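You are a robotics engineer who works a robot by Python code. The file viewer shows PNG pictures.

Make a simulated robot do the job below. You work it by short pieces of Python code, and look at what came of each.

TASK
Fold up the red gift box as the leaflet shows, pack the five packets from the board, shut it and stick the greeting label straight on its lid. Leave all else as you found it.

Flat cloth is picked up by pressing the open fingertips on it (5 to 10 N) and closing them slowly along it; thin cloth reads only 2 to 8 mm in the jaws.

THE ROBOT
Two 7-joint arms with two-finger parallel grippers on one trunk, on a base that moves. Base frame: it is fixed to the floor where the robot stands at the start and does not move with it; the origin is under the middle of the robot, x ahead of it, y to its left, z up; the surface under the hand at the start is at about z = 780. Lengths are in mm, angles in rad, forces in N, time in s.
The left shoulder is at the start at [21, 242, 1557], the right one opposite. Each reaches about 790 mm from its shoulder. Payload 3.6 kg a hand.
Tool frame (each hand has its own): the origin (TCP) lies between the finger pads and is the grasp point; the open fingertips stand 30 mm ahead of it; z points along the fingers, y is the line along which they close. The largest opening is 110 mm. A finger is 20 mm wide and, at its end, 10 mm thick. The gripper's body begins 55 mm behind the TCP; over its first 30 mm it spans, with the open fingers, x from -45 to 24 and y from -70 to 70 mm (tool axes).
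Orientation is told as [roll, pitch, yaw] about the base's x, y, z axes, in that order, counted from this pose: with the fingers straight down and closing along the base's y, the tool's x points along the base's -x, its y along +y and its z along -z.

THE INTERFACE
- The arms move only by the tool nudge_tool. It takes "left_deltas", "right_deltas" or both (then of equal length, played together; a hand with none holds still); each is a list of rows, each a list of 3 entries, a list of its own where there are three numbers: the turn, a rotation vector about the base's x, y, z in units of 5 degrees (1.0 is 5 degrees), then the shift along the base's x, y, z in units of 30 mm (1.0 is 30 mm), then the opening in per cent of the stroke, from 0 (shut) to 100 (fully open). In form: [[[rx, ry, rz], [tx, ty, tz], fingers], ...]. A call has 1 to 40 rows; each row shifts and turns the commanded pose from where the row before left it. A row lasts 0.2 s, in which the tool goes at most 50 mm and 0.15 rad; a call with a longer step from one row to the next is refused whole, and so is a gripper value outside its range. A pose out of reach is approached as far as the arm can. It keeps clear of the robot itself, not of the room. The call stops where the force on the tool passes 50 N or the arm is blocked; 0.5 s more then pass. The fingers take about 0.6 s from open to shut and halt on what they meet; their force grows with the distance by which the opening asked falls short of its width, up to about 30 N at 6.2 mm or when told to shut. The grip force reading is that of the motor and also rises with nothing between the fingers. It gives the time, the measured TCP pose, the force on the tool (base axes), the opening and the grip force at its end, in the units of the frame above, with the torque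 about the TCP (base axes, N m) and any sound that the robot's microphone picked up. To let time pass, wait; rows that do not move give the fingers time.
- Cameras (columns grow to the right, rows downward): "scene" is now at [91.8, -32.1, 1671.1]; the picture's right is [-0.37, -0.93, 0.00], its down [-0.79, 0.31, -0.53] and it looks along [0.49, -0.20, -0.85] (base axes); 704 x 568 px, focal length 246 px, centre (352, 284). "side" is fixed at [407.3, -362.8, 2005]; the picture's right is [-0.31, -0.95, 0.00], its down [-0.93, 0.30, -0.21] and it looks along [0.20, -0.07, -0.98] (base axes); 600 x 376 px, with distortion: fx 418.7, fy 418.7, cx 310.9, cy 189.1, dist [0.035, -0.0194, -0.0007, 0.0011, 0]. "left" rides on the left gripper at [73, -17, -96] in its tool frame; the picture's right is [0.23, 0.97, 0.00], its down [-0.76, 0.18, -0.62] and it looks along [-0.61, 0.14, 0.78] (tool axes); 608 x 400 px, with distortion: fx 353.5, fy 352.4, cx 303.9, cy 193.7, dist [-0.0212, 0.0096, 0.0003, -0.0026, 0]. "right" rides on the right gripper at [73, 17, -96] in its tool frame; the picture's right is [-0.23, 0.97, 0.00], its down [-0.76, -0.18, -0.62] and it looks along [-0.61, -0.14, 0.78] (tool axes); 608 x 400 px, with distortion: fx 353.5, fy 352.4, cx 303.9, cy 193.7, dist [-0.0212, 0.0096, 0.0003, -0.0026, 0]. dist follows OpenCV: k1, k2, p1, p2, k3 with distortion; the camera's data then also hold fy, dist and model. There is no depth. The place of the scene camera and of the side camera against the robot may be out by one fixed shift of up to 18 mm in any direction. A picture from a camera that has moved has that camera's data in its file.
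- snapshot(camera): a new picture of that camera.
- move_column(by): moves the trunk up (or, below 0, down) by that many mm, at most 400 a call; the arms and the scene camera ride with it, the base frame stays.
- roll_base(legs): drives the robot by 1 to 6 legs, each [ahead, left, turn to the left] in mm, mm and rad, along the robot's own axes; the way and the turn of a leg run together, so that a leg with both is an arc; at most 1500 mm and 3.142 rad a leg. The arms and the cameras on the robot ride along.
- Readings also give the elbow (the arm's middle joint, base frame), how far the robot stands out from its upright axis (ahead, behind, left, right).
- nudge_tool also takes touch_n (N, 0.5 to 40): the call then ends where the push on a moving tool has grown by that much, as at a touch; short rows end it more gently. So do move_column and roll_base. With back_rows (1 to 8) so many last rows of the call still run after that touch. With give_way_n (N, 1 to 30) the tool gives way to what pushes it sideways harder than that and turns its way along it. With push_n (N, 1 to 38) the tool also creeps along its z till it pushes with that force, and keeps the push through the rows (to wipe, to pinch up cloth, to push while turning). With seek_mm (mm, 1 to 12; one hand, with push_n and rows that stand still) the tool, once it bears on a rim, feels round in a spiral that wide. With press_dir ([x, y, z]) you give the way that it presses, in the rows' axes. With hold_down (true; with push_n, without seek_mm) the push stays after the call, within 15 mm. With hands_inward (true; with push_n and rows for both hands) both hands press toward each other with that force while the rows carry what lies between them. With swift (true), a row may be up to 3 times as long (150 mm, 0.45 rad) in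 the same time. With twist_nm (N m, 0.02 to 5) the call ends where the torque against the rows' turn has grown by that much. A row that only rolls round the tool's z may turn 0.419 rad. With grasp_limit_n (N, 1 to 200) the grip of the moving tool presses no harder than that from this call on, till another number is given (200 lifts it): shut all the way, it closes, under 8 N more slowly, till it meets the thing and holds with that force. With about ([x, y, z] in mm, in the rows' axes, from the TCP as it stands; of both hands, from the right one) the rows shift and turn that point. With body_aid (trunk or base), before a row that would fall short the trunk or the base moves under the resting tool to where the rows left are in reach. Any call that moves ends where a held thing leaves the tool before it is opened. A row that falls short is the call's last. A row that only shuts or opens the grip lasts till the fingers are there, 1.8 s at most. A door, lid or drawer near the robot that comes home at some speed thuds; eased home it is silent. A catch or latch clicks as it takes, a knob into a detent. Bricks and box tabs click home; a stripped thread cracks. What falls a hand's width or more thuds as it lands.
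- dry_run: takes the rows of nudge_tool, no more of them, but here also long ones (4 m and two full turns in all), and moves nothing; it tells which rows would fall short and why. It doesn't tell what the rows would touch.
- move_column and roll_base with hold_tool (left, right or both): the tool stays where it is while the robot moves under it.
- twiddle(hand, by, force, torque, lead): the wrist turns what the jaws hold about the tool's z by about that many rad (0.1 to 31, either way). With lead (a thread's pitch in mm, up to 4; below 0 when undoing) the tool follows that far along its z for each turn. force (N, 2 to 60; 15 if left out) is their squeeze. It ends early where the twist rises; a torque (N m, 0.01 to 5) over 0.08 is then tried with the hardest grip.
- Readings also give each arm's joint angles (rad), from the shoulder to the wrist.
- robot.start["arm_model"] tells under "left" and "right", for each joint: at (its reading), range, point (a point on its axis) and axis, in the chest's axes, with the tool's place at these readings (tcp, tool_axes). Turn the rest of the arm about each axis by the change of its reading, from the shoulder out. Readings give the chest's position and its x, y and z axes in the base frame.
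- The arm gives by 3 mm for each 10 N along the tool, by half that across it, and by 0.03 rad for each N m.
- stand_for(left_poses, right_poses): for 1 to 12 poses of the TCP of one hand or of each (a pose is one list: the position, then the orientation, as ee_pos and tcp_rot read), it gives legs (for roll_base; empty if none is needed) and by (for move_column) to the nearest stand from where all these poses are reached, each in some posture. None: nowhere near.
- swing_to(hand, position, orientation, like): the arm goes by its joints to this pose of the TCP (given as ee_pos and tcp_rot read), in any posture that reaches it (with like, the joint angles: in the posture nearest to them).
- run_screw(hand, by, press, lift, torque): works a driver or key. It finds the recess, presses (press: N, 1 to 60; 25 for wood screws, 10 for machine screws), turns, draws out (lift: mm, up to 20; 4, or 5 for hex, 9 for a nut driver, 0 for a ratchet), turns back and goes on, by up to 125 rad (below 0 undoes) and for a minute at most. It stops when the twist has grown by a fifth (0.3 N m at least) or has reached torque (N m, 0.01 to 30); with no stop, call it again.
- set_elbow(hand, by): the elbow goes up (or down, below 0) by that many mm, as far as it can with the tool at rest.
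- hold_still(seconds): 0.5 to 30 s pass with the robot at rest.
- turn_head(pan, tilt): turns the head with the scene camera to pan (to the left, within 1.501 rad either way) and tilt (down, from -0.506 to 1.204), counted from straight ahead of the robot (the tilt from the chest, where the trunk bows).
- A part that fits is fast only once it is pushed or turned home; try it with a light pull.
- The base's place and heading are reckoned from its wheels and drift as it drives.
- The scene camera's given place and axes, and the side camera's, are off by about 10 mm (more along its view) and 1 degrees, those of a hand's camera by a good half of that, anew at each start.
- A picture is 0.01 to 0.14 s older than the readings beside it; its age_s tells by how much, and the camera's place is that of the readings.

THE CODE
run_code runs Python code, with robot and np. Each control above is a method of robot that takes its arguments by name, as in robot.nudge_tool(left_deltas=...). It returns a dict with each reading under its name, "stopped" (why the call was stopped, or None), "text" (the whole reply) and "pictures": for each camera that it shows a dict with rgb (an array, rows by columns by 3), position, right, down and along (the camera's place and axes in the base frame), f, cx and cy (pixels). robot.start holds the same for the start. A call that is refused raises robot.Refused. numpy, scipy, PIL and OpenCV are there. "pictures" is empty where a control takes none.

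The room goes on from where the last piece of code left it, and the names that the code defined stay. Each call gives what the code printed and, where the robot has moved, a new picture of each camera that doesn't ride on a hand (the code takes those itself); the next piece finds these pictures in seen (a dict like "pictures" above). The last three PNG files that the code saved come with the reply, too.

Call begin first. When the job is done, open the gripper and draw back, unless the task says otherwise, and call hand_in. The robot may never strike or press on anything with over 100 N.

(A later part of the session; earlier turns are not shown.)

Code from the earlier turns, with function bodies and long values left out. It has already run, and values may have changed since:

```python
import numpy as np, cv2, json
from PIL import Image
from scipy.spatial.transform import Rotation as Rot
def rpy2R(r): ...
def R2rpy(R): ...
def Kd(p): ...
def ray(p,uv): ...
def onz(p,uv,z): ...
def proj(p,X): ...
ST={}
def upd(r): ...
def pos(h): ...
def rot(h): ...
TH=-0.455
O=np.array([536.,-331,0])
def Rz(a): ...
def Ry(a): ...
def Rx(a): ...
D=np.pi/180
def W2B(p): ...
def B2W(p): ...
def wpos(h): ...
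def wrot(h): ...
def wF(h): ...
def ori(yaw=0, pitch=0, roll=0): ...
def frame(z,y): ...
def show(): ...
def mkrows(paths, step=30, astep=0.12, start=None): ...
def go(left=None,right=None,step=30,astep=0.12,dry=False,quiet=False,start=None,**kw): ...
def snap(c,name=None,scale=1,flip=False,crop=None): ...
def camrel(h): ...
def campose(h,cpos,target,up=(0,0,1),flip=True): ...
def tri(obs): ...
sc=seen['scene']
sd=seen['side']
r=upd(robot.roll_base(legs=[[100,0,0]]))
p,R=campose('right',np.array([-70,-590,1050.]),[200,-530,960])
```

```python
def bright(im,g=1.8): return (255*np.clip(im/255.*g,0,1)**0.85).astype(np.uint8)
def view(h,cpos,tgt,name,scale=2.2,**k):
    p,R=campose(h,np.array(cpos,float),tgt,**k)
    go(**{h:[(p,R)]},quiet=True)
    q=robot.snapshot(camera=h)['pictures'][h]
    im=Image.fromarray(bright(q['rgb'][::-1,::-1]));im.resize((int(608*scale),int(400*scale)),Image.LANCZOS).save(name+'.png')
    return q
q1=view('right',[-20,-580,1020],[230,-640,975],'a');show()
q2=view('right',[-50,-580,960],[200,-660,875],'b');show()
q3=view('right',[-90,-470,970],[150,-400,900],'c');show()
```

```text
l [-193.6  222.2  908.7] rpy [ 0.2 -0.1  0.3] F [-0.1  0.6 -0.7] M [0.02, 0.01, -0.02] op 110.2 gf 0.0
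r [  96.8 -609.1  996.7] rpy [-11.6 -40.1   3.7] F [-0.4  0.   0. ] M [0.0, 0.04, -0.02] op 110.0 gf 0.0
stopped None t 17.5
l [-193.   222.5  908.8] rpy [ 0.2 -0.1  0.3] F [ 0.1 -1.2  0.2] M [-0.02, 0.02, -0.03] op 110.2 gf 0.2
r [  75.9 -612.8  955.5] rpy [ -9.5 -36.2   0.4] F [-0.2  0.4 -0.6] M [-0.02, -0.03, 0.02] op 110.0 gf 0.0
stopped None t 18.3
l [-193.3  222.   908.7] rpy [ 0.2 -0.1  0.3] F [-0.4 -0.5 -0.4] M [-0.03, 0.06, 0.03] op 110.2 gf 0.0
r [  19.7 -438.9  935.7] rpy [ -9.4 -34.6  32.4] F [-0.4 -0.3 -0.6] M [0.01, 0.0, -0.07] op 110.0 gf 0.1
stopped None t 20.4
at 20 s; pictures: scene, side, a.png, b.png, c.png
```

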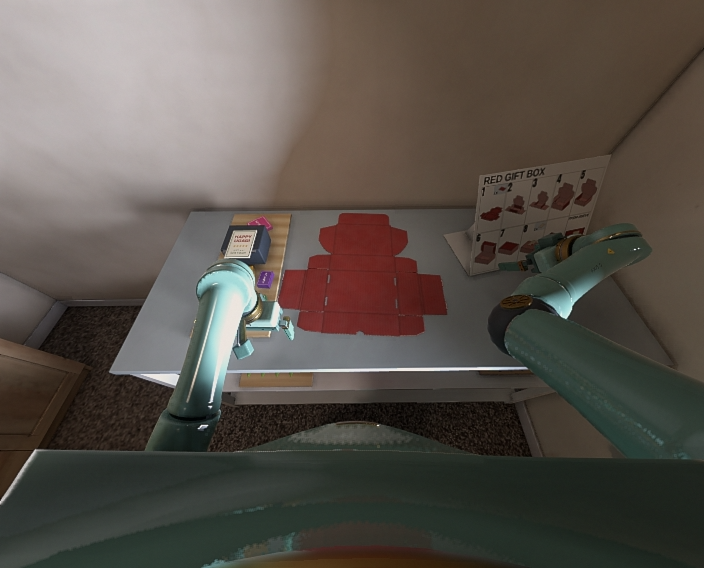

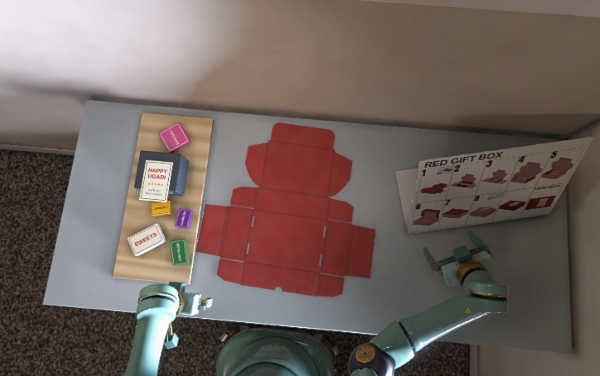

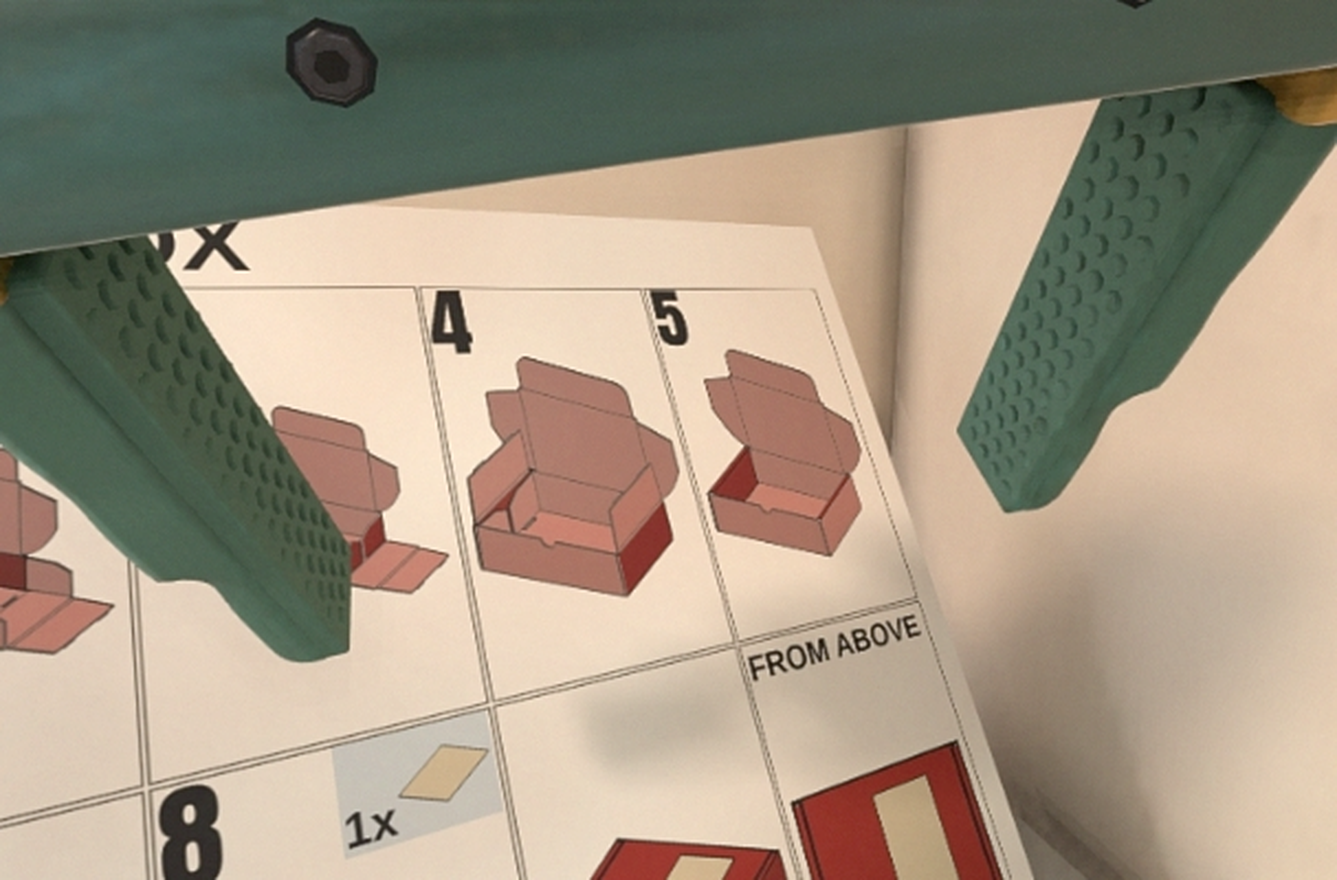

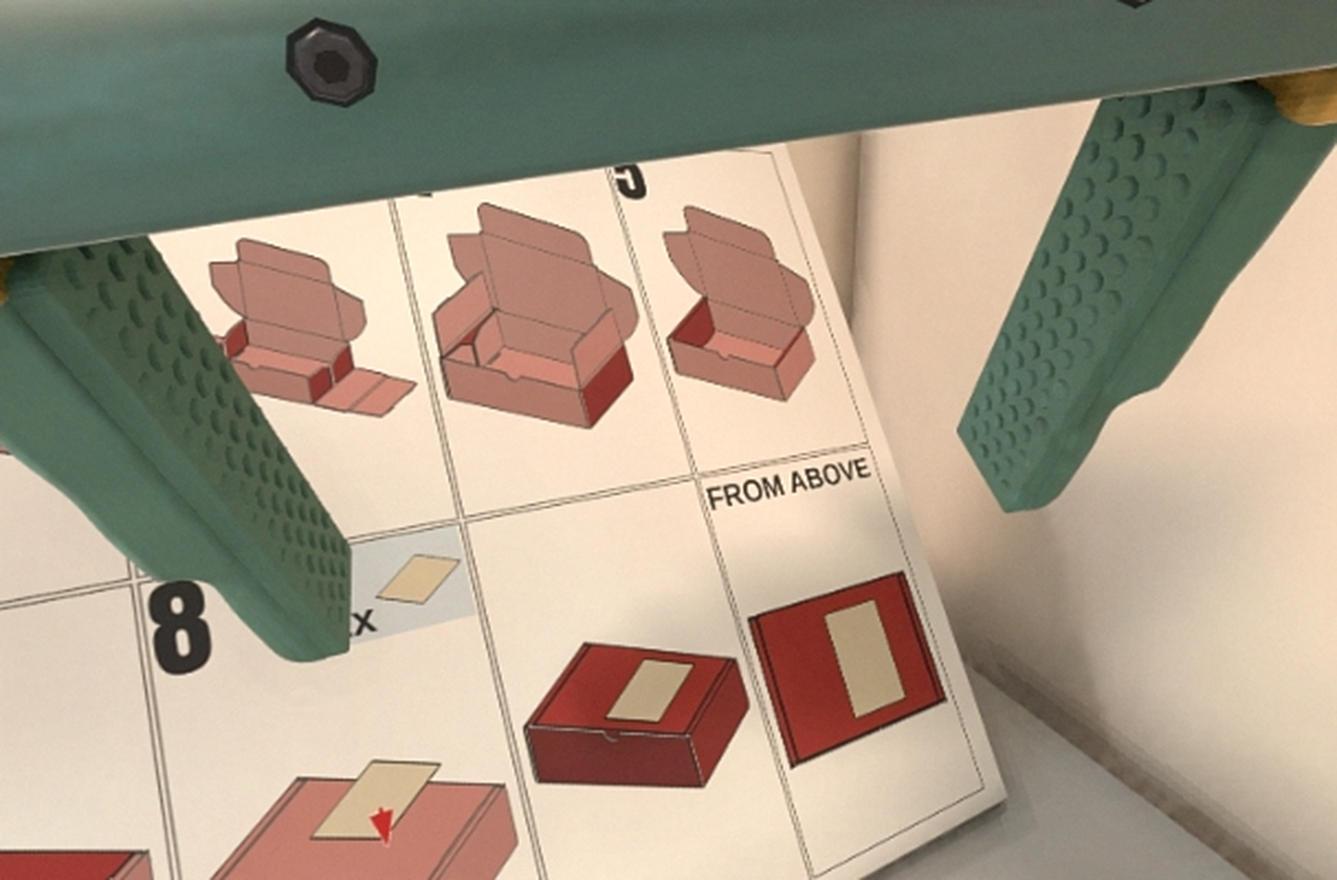

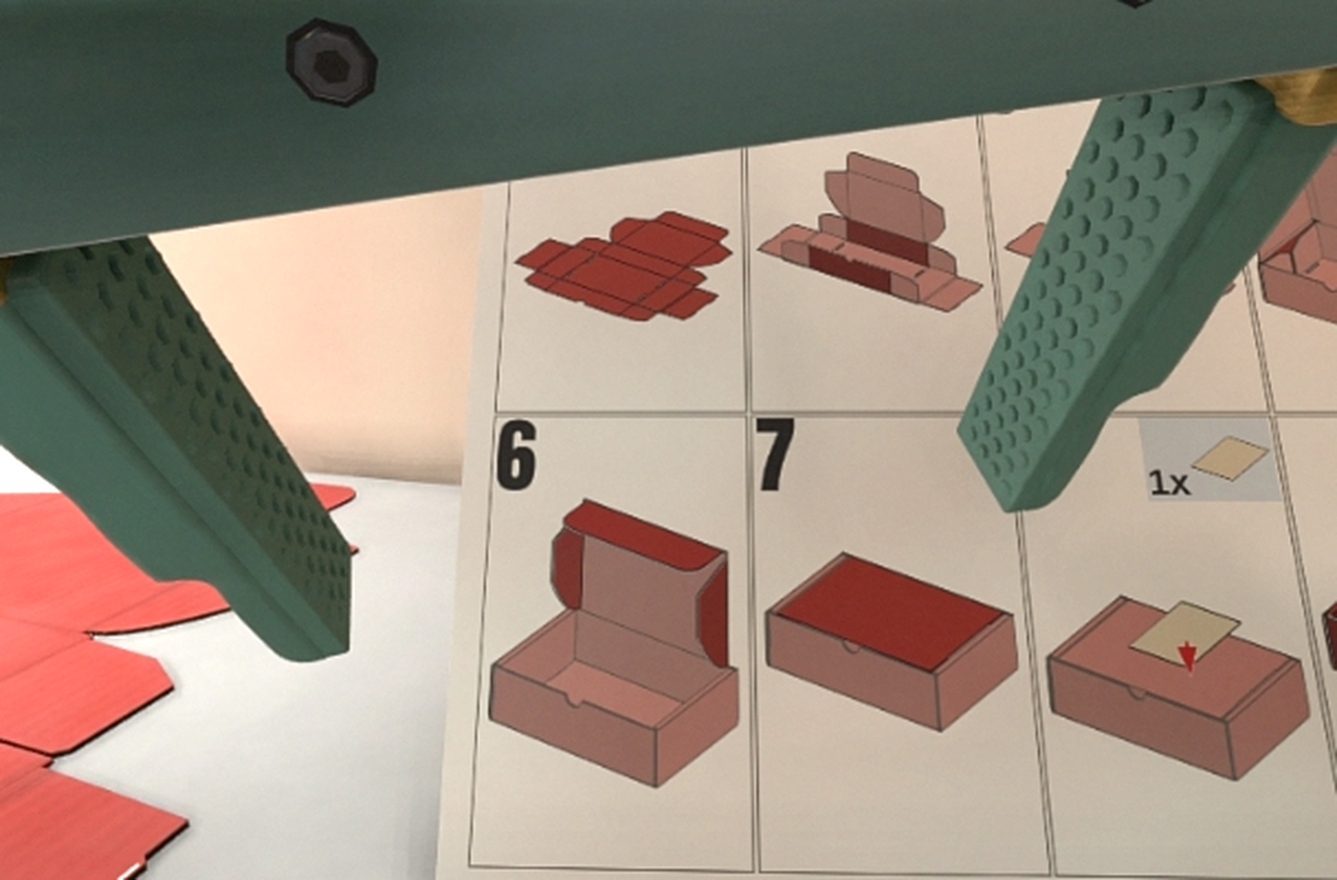

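```python
def unf(uv,s): return np.array([607.-(uv[0]+.5)/s+.5,399.-(uv[1]+.5)/s+.5])
src=np.array([unf(u,2.2) for u in[(748,618),(904,572),(946,702),(791,768)]],np.float32)
H=cv2.getPerspectiveTransform(src,np.array([(100,100),(100+221*4,100),(100+221*4,100+157*4),(100,100+157*4)],np.float32))
Image.fromarray(bright(cv2.warpPerspective(q2['rgb'],H,(1084,828),flags=cv2.INTER_CUBIC))).save('c.png')
def ortho(q,z,x0,x1,y0,y1,s=2,name=None,grid=50,g=1.0):
    # top view in W: up = +x, left = +y
    xs=np.arange(x1,x0,-1/s);ys=np.arange(y1,y0,-1/s)
    X,Y=np.meshgrid(xs,ys,indexing='ij')
    P=np.stack([X.ravel(),Y.ravel(),np.full(X.size,z)],1)@Rz(TH).T+O
    Rm=np.array([q['right'],q['down'],q['along']]);Xc=(P-q['position'])@Rm.T
    K,d=Kd(q);a=Xc[:,0]/Xc[:,2];b=Xc[:,1]/Xc[:,2];r2=a*a+b*b
    f=1+d[0]*r2+d[1]*r2*r2
    u=K[0,0]*(a*f+2*d[2]*a*b+d[3]*(r2+2*a*a))+K[0,2];v=K[1,1]*(b*f+d[2]*(r2+2*b*b)+2*d[3]*a*b)+K[1,2]
    u[(Xc[:,2]<=0)|(r2>3)]=-9
    im=cv2.remap(q['rgb'],u.reshape(X.shape).astype(np.float32),v.reshape(X.shape).astype(np.float32),cv2.INTER_CUBIC)
    if g!=1: im=bright(im,g)
    im=np.ascontiguousarray(im)
    if grid:
        for x in np.arange(np.ceil(x0/grid)*grid,x1,grid):
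            for y in np.arange(np.ceil(y0/grid)*grid,y1,grid):
                cv2.drawMarker(im,(int(round((y1-y)*s)),int(round((x1-x)*s))),(0,255,255),cv2.MARKER_CROSS,7,1)
            cv2.putText(im,'%d'%x,(2,int((x1-x)*s)+4),0,0.45,(255,255,0),1)
        for y in np.arange(np.ceil(y0/grid)*grid,y1,grid): cv2.putText(im,'%d'%y,(int((y1-y)*s)-12,12),0,0.45,(255,255,0),1)
    if name: Image.fromarray(im).save(name+'.png')
    return im
go(right=[([-100,-330,1000],ori())],quiet=True)
q4=view('right',[-130,-60,1160],[120,-40,780],'a');show()
ortho(q4,781,-200,380,-300,300,2,'b');
```

```text
l [-193.4  222.4  908.6] rpy [ 0.2 -0.1  0.3] F [ 0.3  0.6 -0.2] M [-0.01, -0.01, 0.01] op 110.2 gf 0.1
r [ -63.6  -56.2 1061.9] rpy [ 1.3  5.1 17.5] F [-0.5  0.3 -0.5] M [0.02, 0.04, 0.01] op 110.0 gf 0.0
stopped None t 25.8
at 26 s; pictures: scene, side, c.png, a.png, b.png
```

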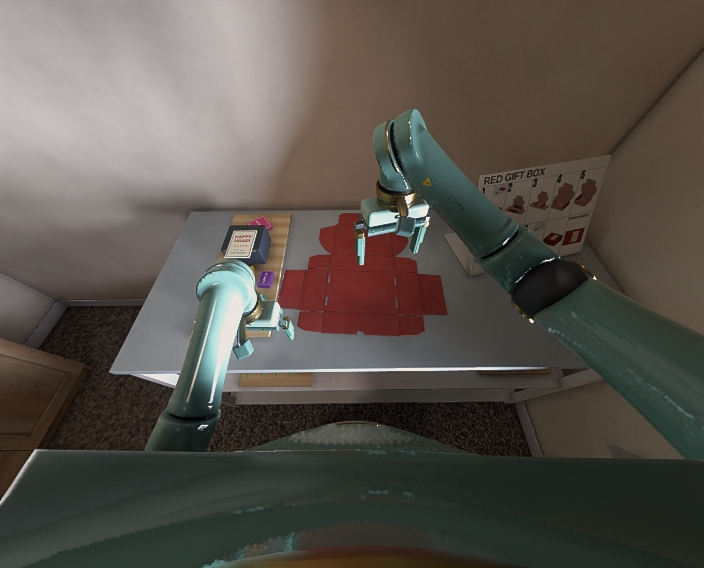

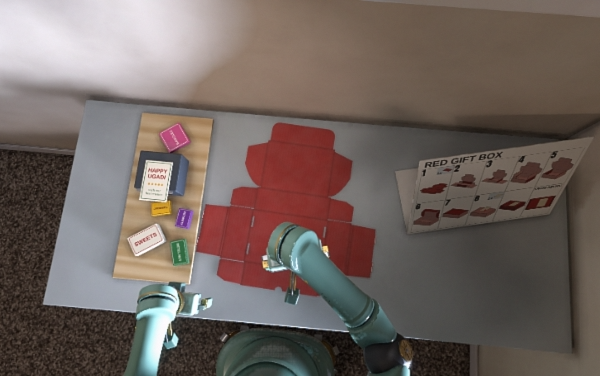

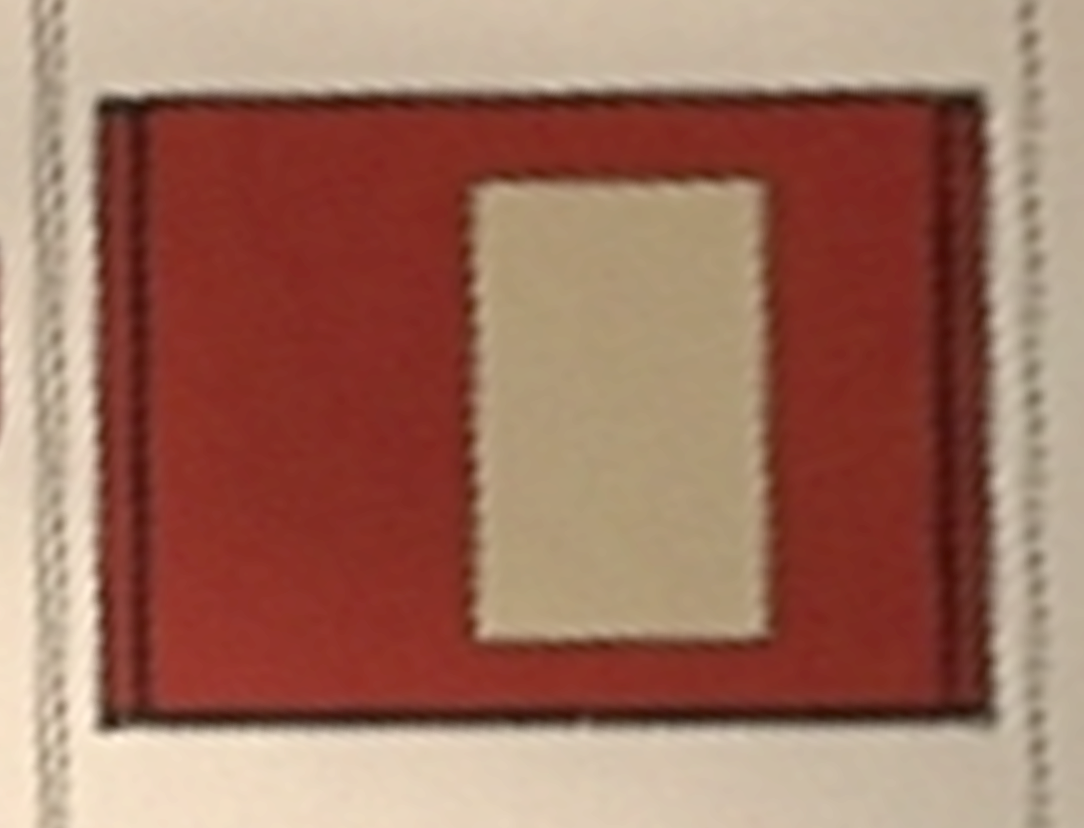

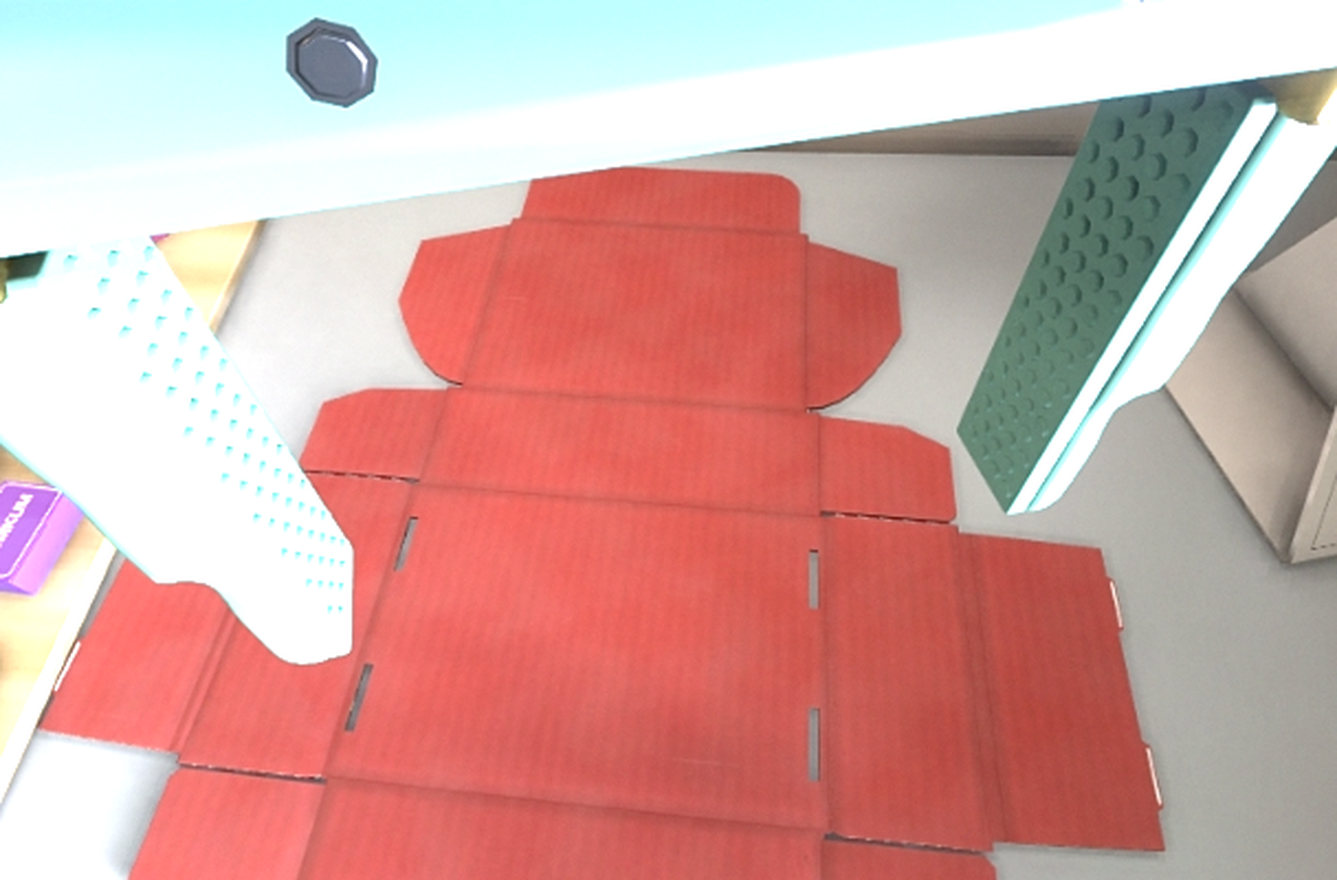

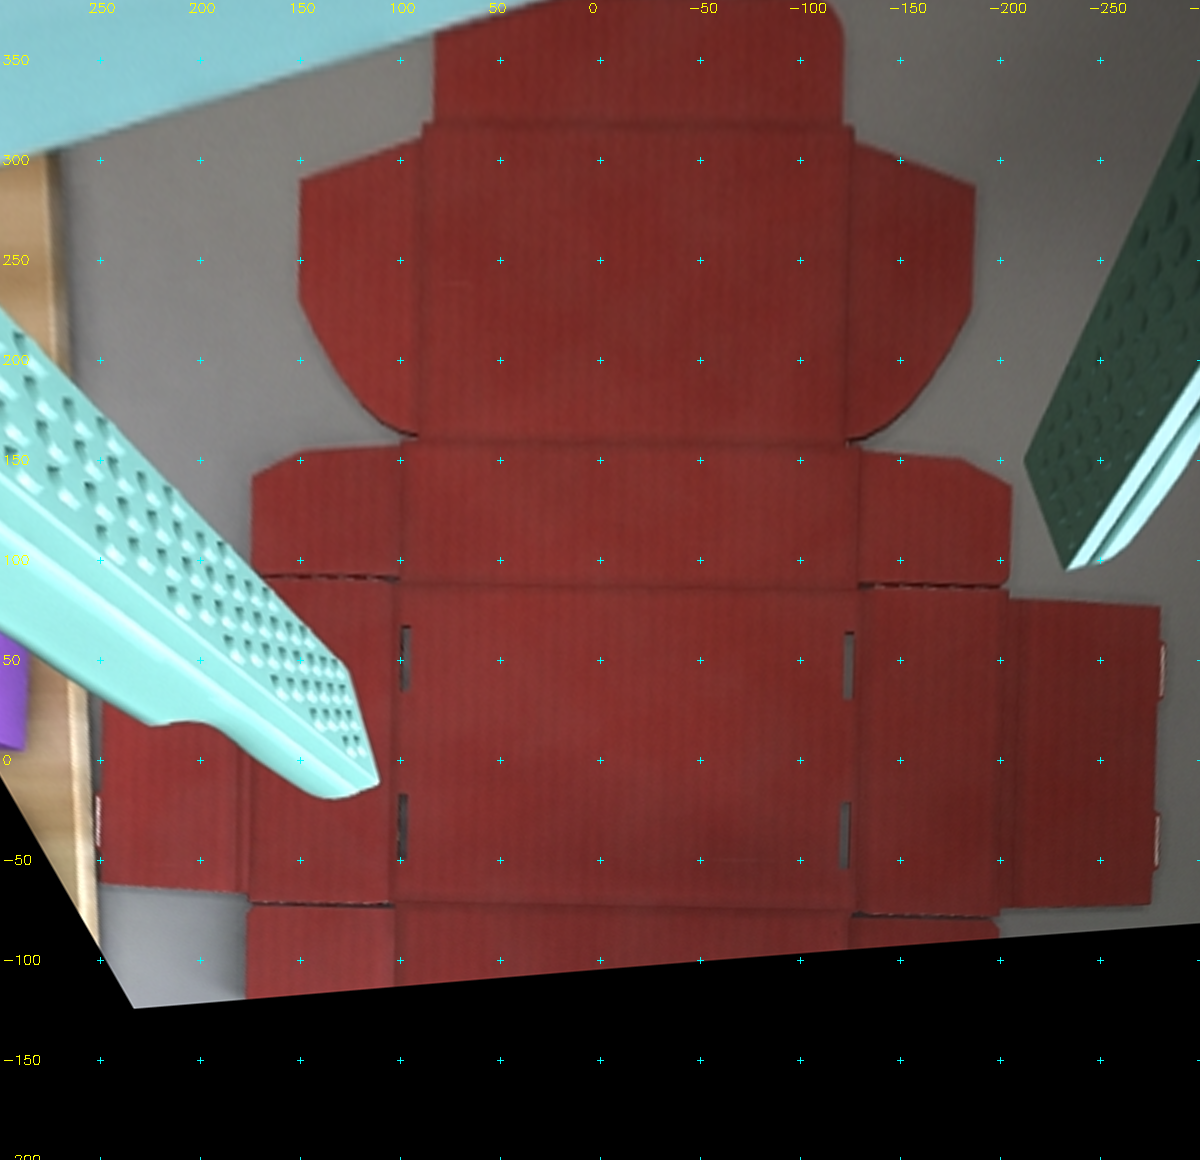

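```python
go(right=[([-110,-330,950],ori(45))],quiet=True)
p,R=campose('right',np.array([-120,-470,825.]),[0,-100,800]);print(p,R2rpy(R)/D)
go(right=[(p,R)],dry=True)
```

```text
[ -81.4 -354.6  816.3] [-14.1 -46.1  91.2]
9 every row is in reach
at 29 s; pictures: scene, side
```

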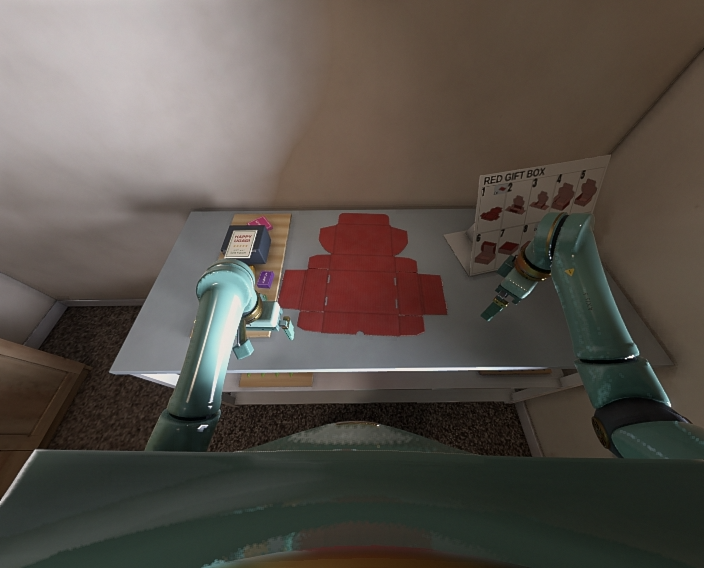

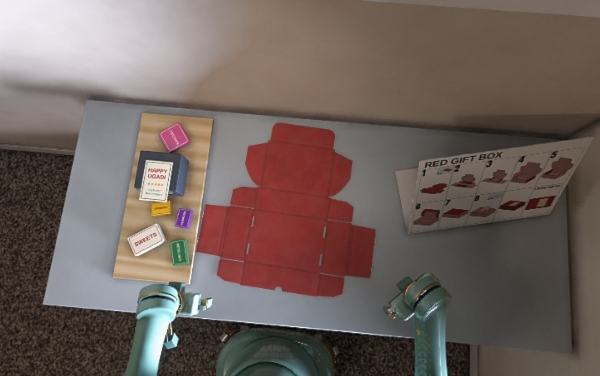

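```python
p,R=campose('right',np.array([-130,-460,848.]),[0,-100,830]);print(p,R2rpy(R)/D)
go(right=[(p+[0,0,60],R),(p,R)])
q5=snap('right','a',2.5,flip=True)
```

```text
[ -87.6 -345.8  841.4] [-14.5 -47.1  89.6]
l [-193.4  222.2  908.7] rpy [ 0.2 -0.1  0.3] F [-0.8  0.7  0. ] M [-0.04, -0.01, -0.02] op 110.2 gf 0.0
r [ -89.9 -342.4  841.4] rpy [-14.4 -47.6  89.5] F [-0.2 -0.3  0.2] M [0.0, 0.0, 0.03] op 110.0 gf 0.0
stopped None t 31.5
["right joints allow a turn about the tool's z of: [3.316, -3.142]"]
at 31 s; pictures: scene, side, a.png
```

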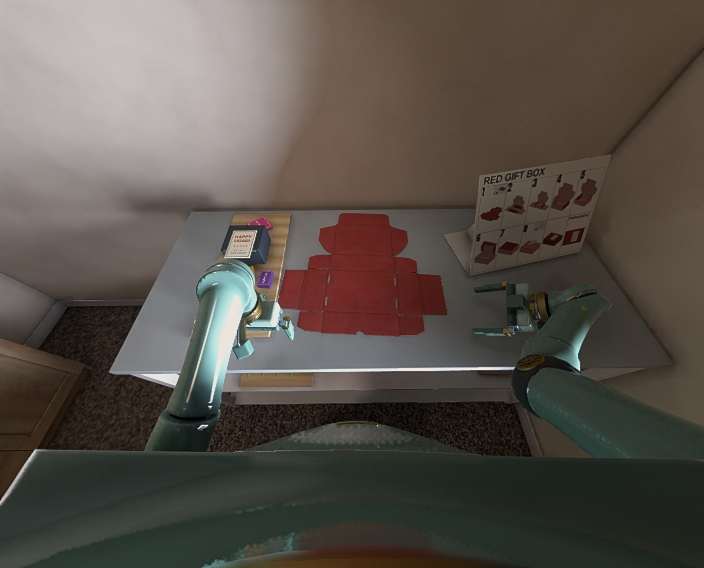

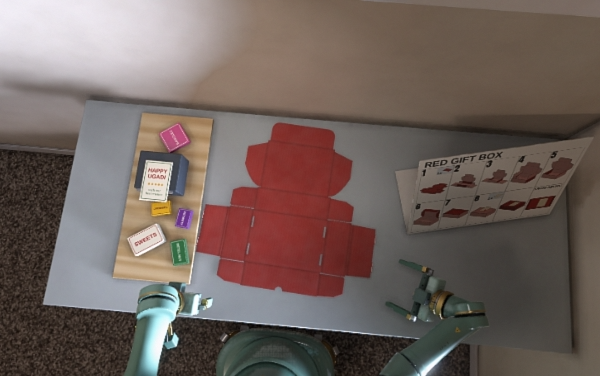

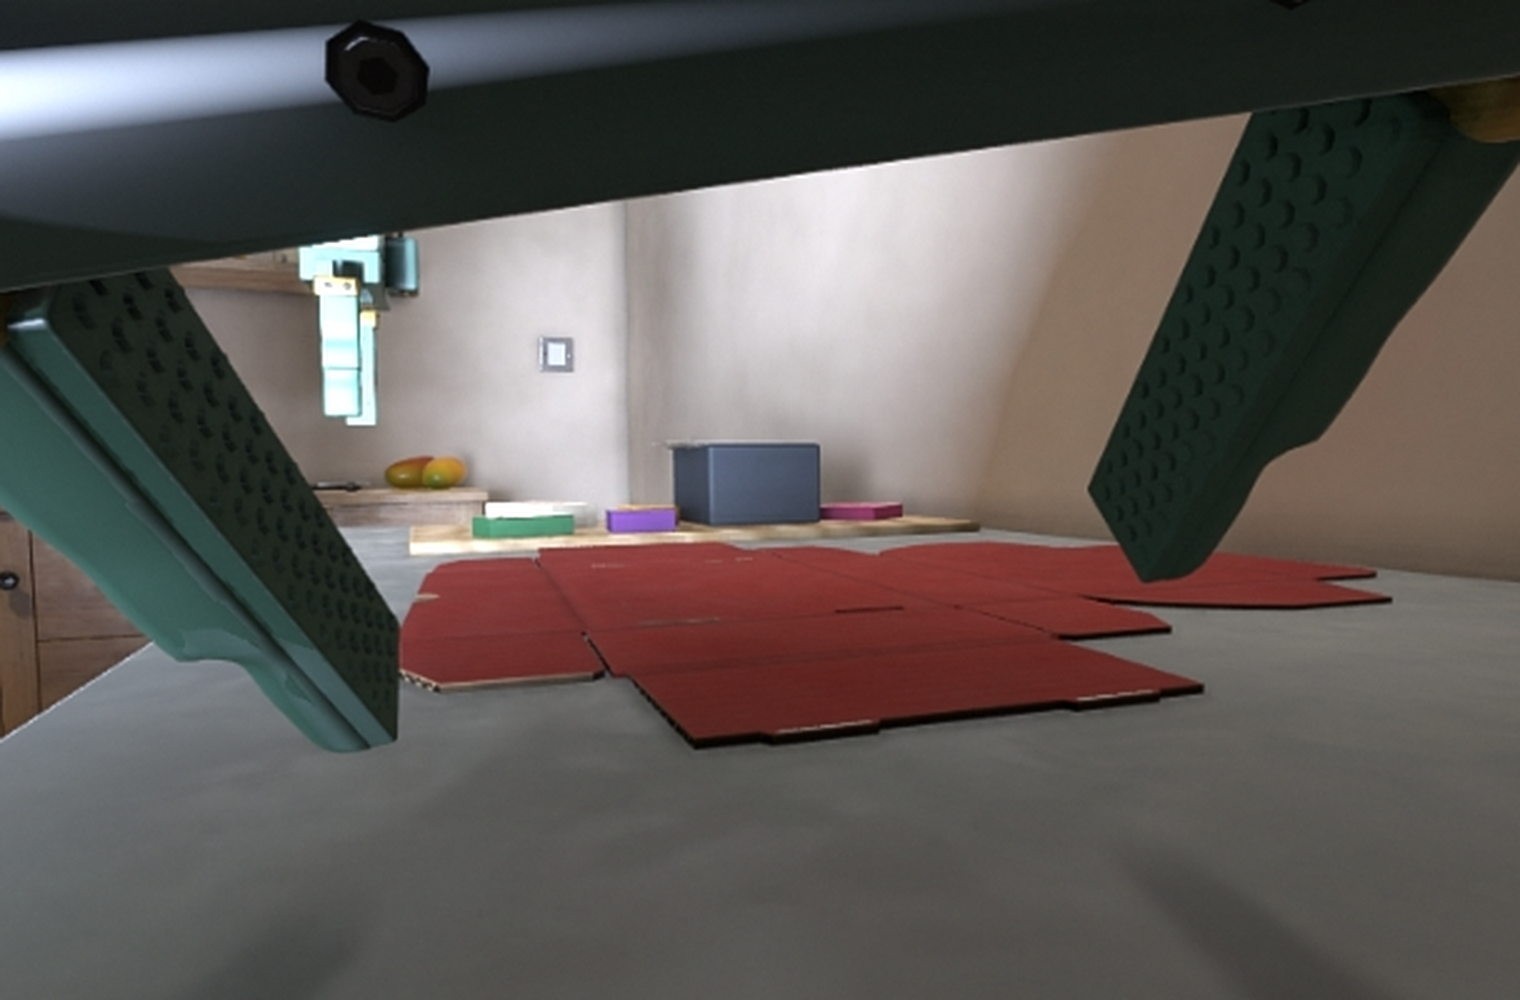

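```python
go(right=[([-110,-330,900],None,0),([-130,-300,900],ori(),0),([-130,-300,825],ori(),0)],quiet=True)
go(right=[([-130,-300,800],ori(),0)],step=2,touch_n=3)
r=upd(robot.hold_still(seconds=0.6));show()
go(right=[([-130,-300,900],ori(),110)],quiet=True)
go(left=[([-195,180,900],ori(),0),([-195,180,825],ori(),0)],quiet=True)
go(left=[([-195,180,800],ori(),0)],step=2,touch_n=3)
r=upd(robot.hold_still(seconds=0.6));show()
go(left=[([-195,220,900],ori(),110)],quiet=True)
```

```text
l [-193.6  222.5  908.7] rpy [ 0.3 -0.1  0.2] F [ 0.9  0.7 -0.4] M [-0.01, -0.03, 0.0] op 110.2 gf 0.0
r [-129.6 -300.   810.3] rpy [0.1 0.1 0.2] F [-1.   0.4  1.9] M [-0.02, -0.04, -0.01] op 0.0 gf 23.2
stopped stopped in row 9 (right hand): the force on the tool changed by as much as was asked; the commanded pose now lies on the row's line, as far along as the tool got t 39.6
["right joints allow a turn about the tool's z of: [1.396, -4.538]", "stopped in row 9 (right hand): the force on the tool changed by as much as was asked; the commanded pose now lies on the row's line, as far along as the tool got"]
l [-193.4  222.2  908.7] rpy [ 0.3 -0.1  0.2] F [-0.6  0.1 -0.1] M [0.0, -0.01, -0.01] op 110.2 gf 0.1
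r [-129.4 -299.4  810.3] rpy [0.1 0.2 0.1] F [-0.9 -0.6  0.5] M [-0.03, 0.05, -0.03] op 0.0 gf 22.9
stopped None t 40.2
l [-194.   179.9  810.7] rpy [-0.3  0.3 -0.3] F [-1.2  1.   1.6] M [-0.03, 0.01, 0.0] op 0.0 gf 17.6
r [-128.8 -298.6  898.8] rpy [-0.2 -0.1 -0.1] F [-0.3 -0.1  0.3] M [-0.02, -0.03, 0.0] op 109.6 gf 0.1
stopped stopped in row 10 (left hand): the force on the tool changed by as much as was asked; the commanded pose now lies on the row's line, as far along as the tool got t 45.2
["left joints allow a turn about the tool's z of: [4.538, -1.047]", "stopped in row 10 (left hand): the force on the tool changed by as much as was asked; the commanded pose now lies on the row's line, as far along as the tool got"]
l [-194.   179.9  810.7] rpy [-0.3  0.3 -0.3] F [-0.6 -0.5  1.7] M [0.04, 0.04, 0.02] op 0.0 gf 17.6
r [-128.7 -298.5  898.8] rpy [-0.2 -0.1 -0.1] F [ 0.  -0.3  0.2] M [-0.02, 0.07, -0.01] op 109.6 gf 0.1
stopped None t 45.8
at 47 s; pictures: scene, side
```

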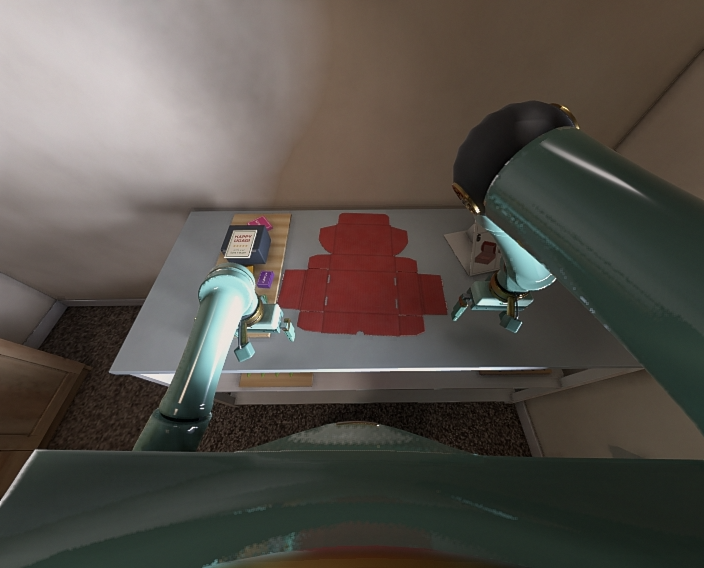

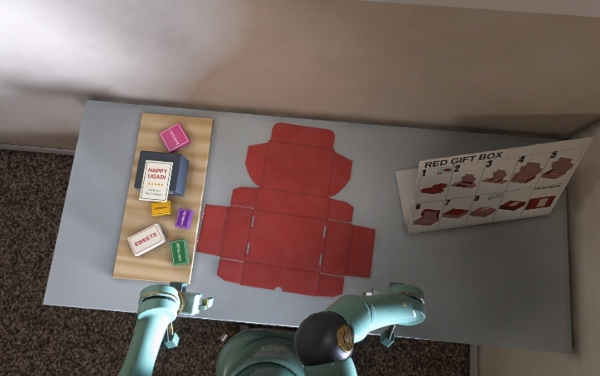

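```python
from scipy.optimize import least_squares
AM=robot.start['arm_model']
def chest():
    return np.array(ST['chest position']),np.array(ST['chest axes']).T
def fk(h,q,full=False):
    m=AM[h];Rr=np.eye(3);t=np.zeros(3);P=[]
    for i in range(7):
        a=np.array(m['axis'][i]);a=a/np.linalg.norm(a);pt=np.array(m['point'][i])
        P.append(Rr@pt+t)
        Ri=Rot.from_rotvec(a*(q[i]-m['at'][i])).as_matrix()
        t=t+Rr@(pt-Ri@pt);Rr=Rr@Ri
    c,C=chest()
    p=B2W(c+C@(Rr@np.array(m['tcp'])+t));R=Rz(-TH)@C@Rr@np.array(m['tool_axes']).T
    if full: return p,R,[B2W(c+C@x) for x in P]
    return p,R
def qof(h): return np.array(ST[h+'_joint angles'])
for h in('left','right'):
    p,R,P=fk(h,qof(h),True);print(h,qof(h).round(2).tolist(),p,wpos(h),R2rpy(R)/D,B2W(ST[h+'_elbow']));print(np.array(P))
def ik(h,p,R,q0,w=0.02):
    rg=np.array(AM[h]['range']);q0=np.array(q0,float)
    def f(q):
        a,b=fk(h,q);return np.r_[(a-p)/100,Rot.from_matrix(b@R.T).as_rotvec(),w*(q-q0)]
    s=least_squares(f,np.clip(q0,rg[:,0]+.06,rg[:,1]-.06),bounds=(rg[:,0]+.05,rg[:,1]-.05))
    return s.x,np.linalg.norm(s.fun[:3])*100,np.linalg.norm(s.fun[3:6])
print(ST['chest position'],ST['trunk travel left (down, up)'])
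```

```text
left [0.05, 0.16, -0.2, 1.99, 1.17, -2.53, 1.26] [-191.8  221.4  897.6] [-192.5  222.6  898.7] [-0.2 -0.5  0.1] [-466.6  288.2 1009.4]
[[-489.7  176.2 1316.5]
 [-490.7  244.2 1316.5]
 [-491.2  258.6 1224.1]
 [-463.8  286.9 1007.3]
 [-369.4  267.5 1014.8]
 [-193.4  222.2 1087.6]
 [-193.   222.  1032.6]]
right [1.68, -0.42, 2.47, 1.76, 1.5, 0.82, 1.56] [-127.5 -299.1  897.6] [-128.5 -298.5  898.7] [-0.1 -0.  -0.2] [-195.8 -122.5 1310.4]
[[-485.  -171.1 1316.6]
 [-484.  -239.2 1316.6]
 [-399.1 -200.1 1321.4]
 [-192.1 -125.3 1310.2]
 [-152.7 -174.8 1237.1]
 [-127.7 -298.8 1087.6]
 [-127.6 -298.9 1032.6]]
[81.6, -106.3, 1317.4] [-432.0, 331.0]
at 47 s; pictures: none, as the robot has not moved
```

```python
def swing(h,p,R,like=None):
    kw={} if like is None else {'like':[float(x) for x in like]}
    r=upd(robot.swing_to(hand=h,position=W2B(p).tolist(),orientation=R2rpy(Rz(TH)@R).tolist(),**kw));show();print(qof(h).round(2).tolist(),B2W(ST[h+'_elbow']));return r
go(right=[([-150,-300,960],ori())],quiet=True)
q,e1,e2=ik('right',np.array([-150,-300,960]),ori(),[0.2,0.35,-0.1,1.8,2.1,2.5,2.0]);print(q.round(2).tolist(),e1,e2)
swing('right',[-150,-300,960],ori(),q);
```

```text
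[0.21, 0.43, -0.1, 1.98, 2.4, 2.81, 2.2] 0.02016431254528588 0.0003963776137998351
Traceback (most recent call last):
  File "code16", line 7, in <module>
    swing('right',[-150,-300,960],ori(),q);
    ~~~~~^^^^^^^^^^^^^^^^^^^^^^^^^^^^^^^^^
  File "code16", line 4, in swing
    r=upd(robot.swing_to(hand=h,position=W2B(p).tolist(),orientation=R2rpy(Rz(TH)@R).tolist(),**kw));show();print(qof(h).round(2).tolist(),B2W(ST[h+'_elbow']));return r
          ~~~~~~~~~~~~~~^^^^^^^^^^^^^^^^^^^^^^^^^^^^^^^^^^^^^^^^^^^^^^^^^^^^^^^^^^^^^^^^^^^^^^^^^^^
Refused: it found no way there; nothing moved
at 49 s; pictures: scene, side
```

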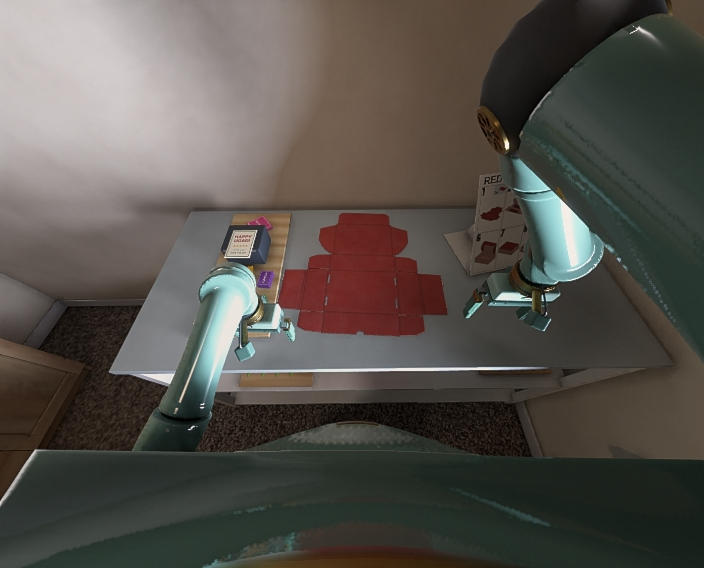

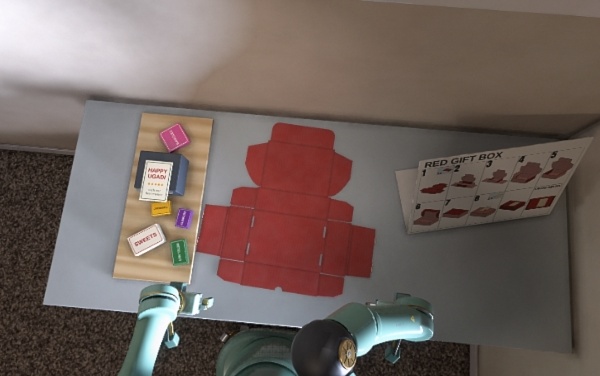

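```python
def selfmotion(h,q0,sgn,n=40,ds=0.2):
    p,R=fk(h,q0);q=np.array(q0);rg=np.array(AM[h]['range']);prev=None;out=[]
    def err(q):
        a,b=fk(h,q);return np.r_[(a-p)/300,Rot.from_matrix(b@R.T).as_rotvec()]
    for i in range(n):
        for k in range(3):
            e=err(q);J=np.array([(err(q+1e-4*np.eye(7)[j])-e)/1e-4 for j in range(7)]).T
            q=q-np.linalg.pinv(J)@e
        nv=np.linalg.svd(J)[2][-1]
        nv=nv*sgn*np.sign(nv[2]) if prev is None else nv*np.sign(nv@prev)
        prev=nv
        print(q.round(2).tolist(),fk(h,q,True)[2][3],'LIM' if ((q<rg[:,0])|(q>rg[:,1])).any() else '')
        q=q+ds*nv
print(qof('right'))
selfmotion('right',qof('right'),1,14,.3);print();selfmotion('right',qof('right'),-1,22,.3)
```

```text
[ 1.9 -0.4  2.5  2.   1.5  0.8  1.5]
[1.9, -0.42, 2.54, 1.98, 1.46, 0.81, 1.47] [-198.3 -123.4 1372.1] LIM
[1.98, -0.28, 2.68, 1.98, 1.43, 0.61, 1.51] [-192.  -160.5 1398.3] LIM
[2.04, -0.14, 2.81, 1.98, 1.37, 0.41, 1.57] [-189.9 -201.4 1417.6] LIM
[2.08, -0.02, 2.91, 1.98, 1.25, 0.26, 1.69] [-191.2 -236.2 1427.9] LIM
[2.1, 0.06, 2.96, 1.98, 1.08, 0.17, 1.87] [-193.3 -257.9 1431.7] LIM
[2.1, 0.1, 3.0, 1.98, 0.87, 0.12, 2.07] [-194.9 -270.1 1433.1] LIM
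[2.11, 0.12, 3.01, 1.98, 0.66, 0.1, 2.28] [-196.  -277.7 1433.6] LIM
[2.11, 0.14, 3.03, 1.98, 0.45, 0.09, 2.49] [-196.9 -283.  1433.9] LIM
[2.11, 0.16, 3.04, 1.98, 0.23, 0.08, 2.7] [-197.6 -287.4 1434. ] LIM
[2.11, 0.17, 3.05, 1.98, 0.02, 0.08, 2.9] [-198.3 -291.2 1434. ] LIM
[2.11, 0.18, 3.06, 1.98, -0.2, 0.08, 3.11] [-199.  -295.1 1434. ] LIM
[2.11, 0.2, 3.07, 1.98, -0.41, 0.09, 3.32] [-199.8 -299.2 1433.9] LIM
[2.11, 0.22, 3.08, 1.98, -0.63, 0.1, 3.52] [-200.8 -304.  1433.7] LIM
[2.12, 0.24, 3.1, 1.98, -0.85, 0.11, 3.72] [-202.2 -310.5 1433.3] LIM

[1.9, -0.42, 2.54, 1.98, 1.46, 0.81, 1.47] [-198.3 -123.4 1372.1] LIM
[1.79, -0.54, 2.38, 1.98, 1.48, 1.0, 1.45] [-208.   -93.2 1341.7] LIM
[1.66, -0.63, 2.2, 1.98, 1.49, 1.18, 1.43] [-220.1  -70.7 1309.3] LIM
[1.52, -0.7, 2.01, 1.98, 1.49, 1.34, 1.42] [-233.6  -55.3 1276.7] LIM
[1.36, -0.74, 1.82, 1.98, 1.5, 1.5, 1.4] [-247.9  -46.3 1244.8] LIM
[1.2, -0.76, 1.62, 1.98, 1.5, 1.66, 1.39] [-262.9  -42.7 1213.6] LIM
[1.04, -0.75, 1.42, 1.98, 1.5, 1.81, 1.38] [-278.5  -44.1 1183. ] LIM
[0.88, -0.72, 1.23, 1.98, 1.5, 1.97, 1.37] [-295.   -50.7 1152.7] LIM
[0.73, -0.67, 1.04, 1.98, 1.49, 2.13, 1.36] [-312.3  -63.1 1122.6] LIM
[0.6, -0.59, 0.86, 1.98, 1.48, 2.31, 1.34] [-330.4  -81.8 1093.6] LIM
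[0.48, -0.49, 0.69, 1.98, 1.46, 2.51, 1.31] [-348.3 -107.  1067.1] LIM
[0.39, -0.38, 0.55, 1.98, 1.43, 2.72, 1.27] [-364.7 -137.  1045.6] 
[0.33, -0.28, 0.45, 1.98, 1.35, 2.94, 1.19] [-376.5 -164.2 1032. ] LIM
[0.32, -0.24, 0.42, 1.98, 1.22, 3.12, 1.06] [-380.7 -175.3 1027.8] LIM
[0.32, -0.26, 0.43, 1.98, 1.05, 3.27, 0.88] [-379.  -170.7 1029.5] LIM
[0.35, -0.3, 0.47, 1.98, 0.86, 3.4, 0.7] [-374.  -158.1 1034.7] LIM
[0.38, -0.36, 0.53, 1.98, 0.68, 3.52, 0.52] [-367.2 -142.4 1042.5] LIM
[0.42, -0.42, 0.6, 1.98, 0.5, 3.64, 0.34] [-358.9 -125.5 1052.9] LIM
[0.48, -0.48, 0.69, 1.98, 0.32, 3.76, 0.17] [-349.2 -108.5 1065.8] LIM
[0.54, -0.55, 0.78, 1.98, 0.15, 3.89, 0.0] [-338.3  -92.1 1081.5] LIM
[0.62, -0.61, 0.9, 1.98, -0.01, 4.01, -0.15] [-326.3  -77.  1099.9] LIM
[0.72, -0.66, 1.02, 1.98, -0.17, 4.14, -0.3] [-313.4  -64.1 1120.7] LIM
at 49 s; pictures: none, as the robot has not moved
```

```python
pt=np.array([-100,-280,1020.]);Rt=ori(0,-30)
q,e1,e2=ik('right',pt,Rt,[0.3,0.3,0,1.8,2.0,2.2,2.0]);print(q.round(2).tolist(),e1,e2)
for s in np.linspace(0,1,7): 
    a,b,P=fk('right',qof('right')*(1-s)+q*s,True);print(a,P[3])
```

```text
[0.17, -0.04, 0.19, 2.22, 2.35, 2.27, 2.15] 0.009069361457228295 0.0004015565042182203
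[-149.3 -301.4  958.9] [-198.3 -123.4 1372.1]
[-196.  -428.7  960.5] [-184.7 -149.1 1296.1]
[-220.  -531.2 1006.7] [-193.7 -172.3 1219.7]
[-199.  -581.4 1075.8] [-224.  -191.9 1148.4]
[-136.5 -553.6 1121.9] [-273.4 -207.8 1086.8]
[ -79.2 -443.7 1102. ] [-339.9 -220.2 1039.1]
[-100. -280. 1020.] [-420.4 -230.4 1010. ]
at 49 s; pictures: none, as the robot has not moved
```

```python
go(right=[([-150,-470,960],ori(0,-20))])
print(qof('right').round(2).tolist())
r=upd(robot.set_elbow(hand='right',by=-400));print(r['text'])
```

```text
l [-191.8  222.   897.8] rpy [-0.1 -0.3  0.1] F [-0.4  1.1 -0.6] M [-0.03, 0.01, -0.03] op 110.0 gf 0.0
r [-152.6 -471.8  961.1] rpy [  0.3 -19.7   0.1] F [1.  0.8 0.3] M [-0.02, -0.01, -0.01] op 109.6 gf 0.0
stopped None t 50.5
["right joints allow a turn about the tool's z of: [2.443, -3.84]"]
[1.7, -0.01, 2.25, 1.89, 1.76, 1.24, 0.69]
clock: 52.8
left_ee_pos: [461.4, -47.5, 897.7]
left_tcp_rot: [-0.001, -0.006, -0.454]
left_force: [0.6, -0.1, -0.4]
left_moment: [0.06, 0.04, -0.02]
left_opening: 110.0
left_grip_force: 0.1
left_joint angles: [0.056, 0.159, -0.208, 1.988, 1.175, -2.531, 1.269]
left_elbow: [245.9, 130.9, 1006.5]
right_ee_pos: [192.0, -687.5, 960.8]
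right_tcp_rot: [0.003, -0.346, -0.457]
right_force: [-0.1, -0.5, -0.9]
right_moment: [0.01, 0.0, -0.03]
right_opening: 109.6
right_grip_force: 0.0
right_joint angles: [0.356, -0.003, 0.871, 1.894, 2.29, 2.365, 1.41]
right_elbow: [87.5, -396.2, 1024.8]
right hand out of reach, approached as far as the arm can: row 1
trunk travel left (down, up): [-432.0, 331.0]
robot x, y, heading: [61.0, -96.9, -0.437]
stands out: [393.0, 319.0, 343.0, 549.0]
chest position: [81.2, -104.8, 1319.0]
chest axes: [[0.9028, -0.4263, -0.0558], [0.427, 0.9043, -0.0002], [0.0505, -0.0237, 0.9984]]
head pan, tilt: [0.002, 0.998]
at 53 s; pictures: scene, side
```

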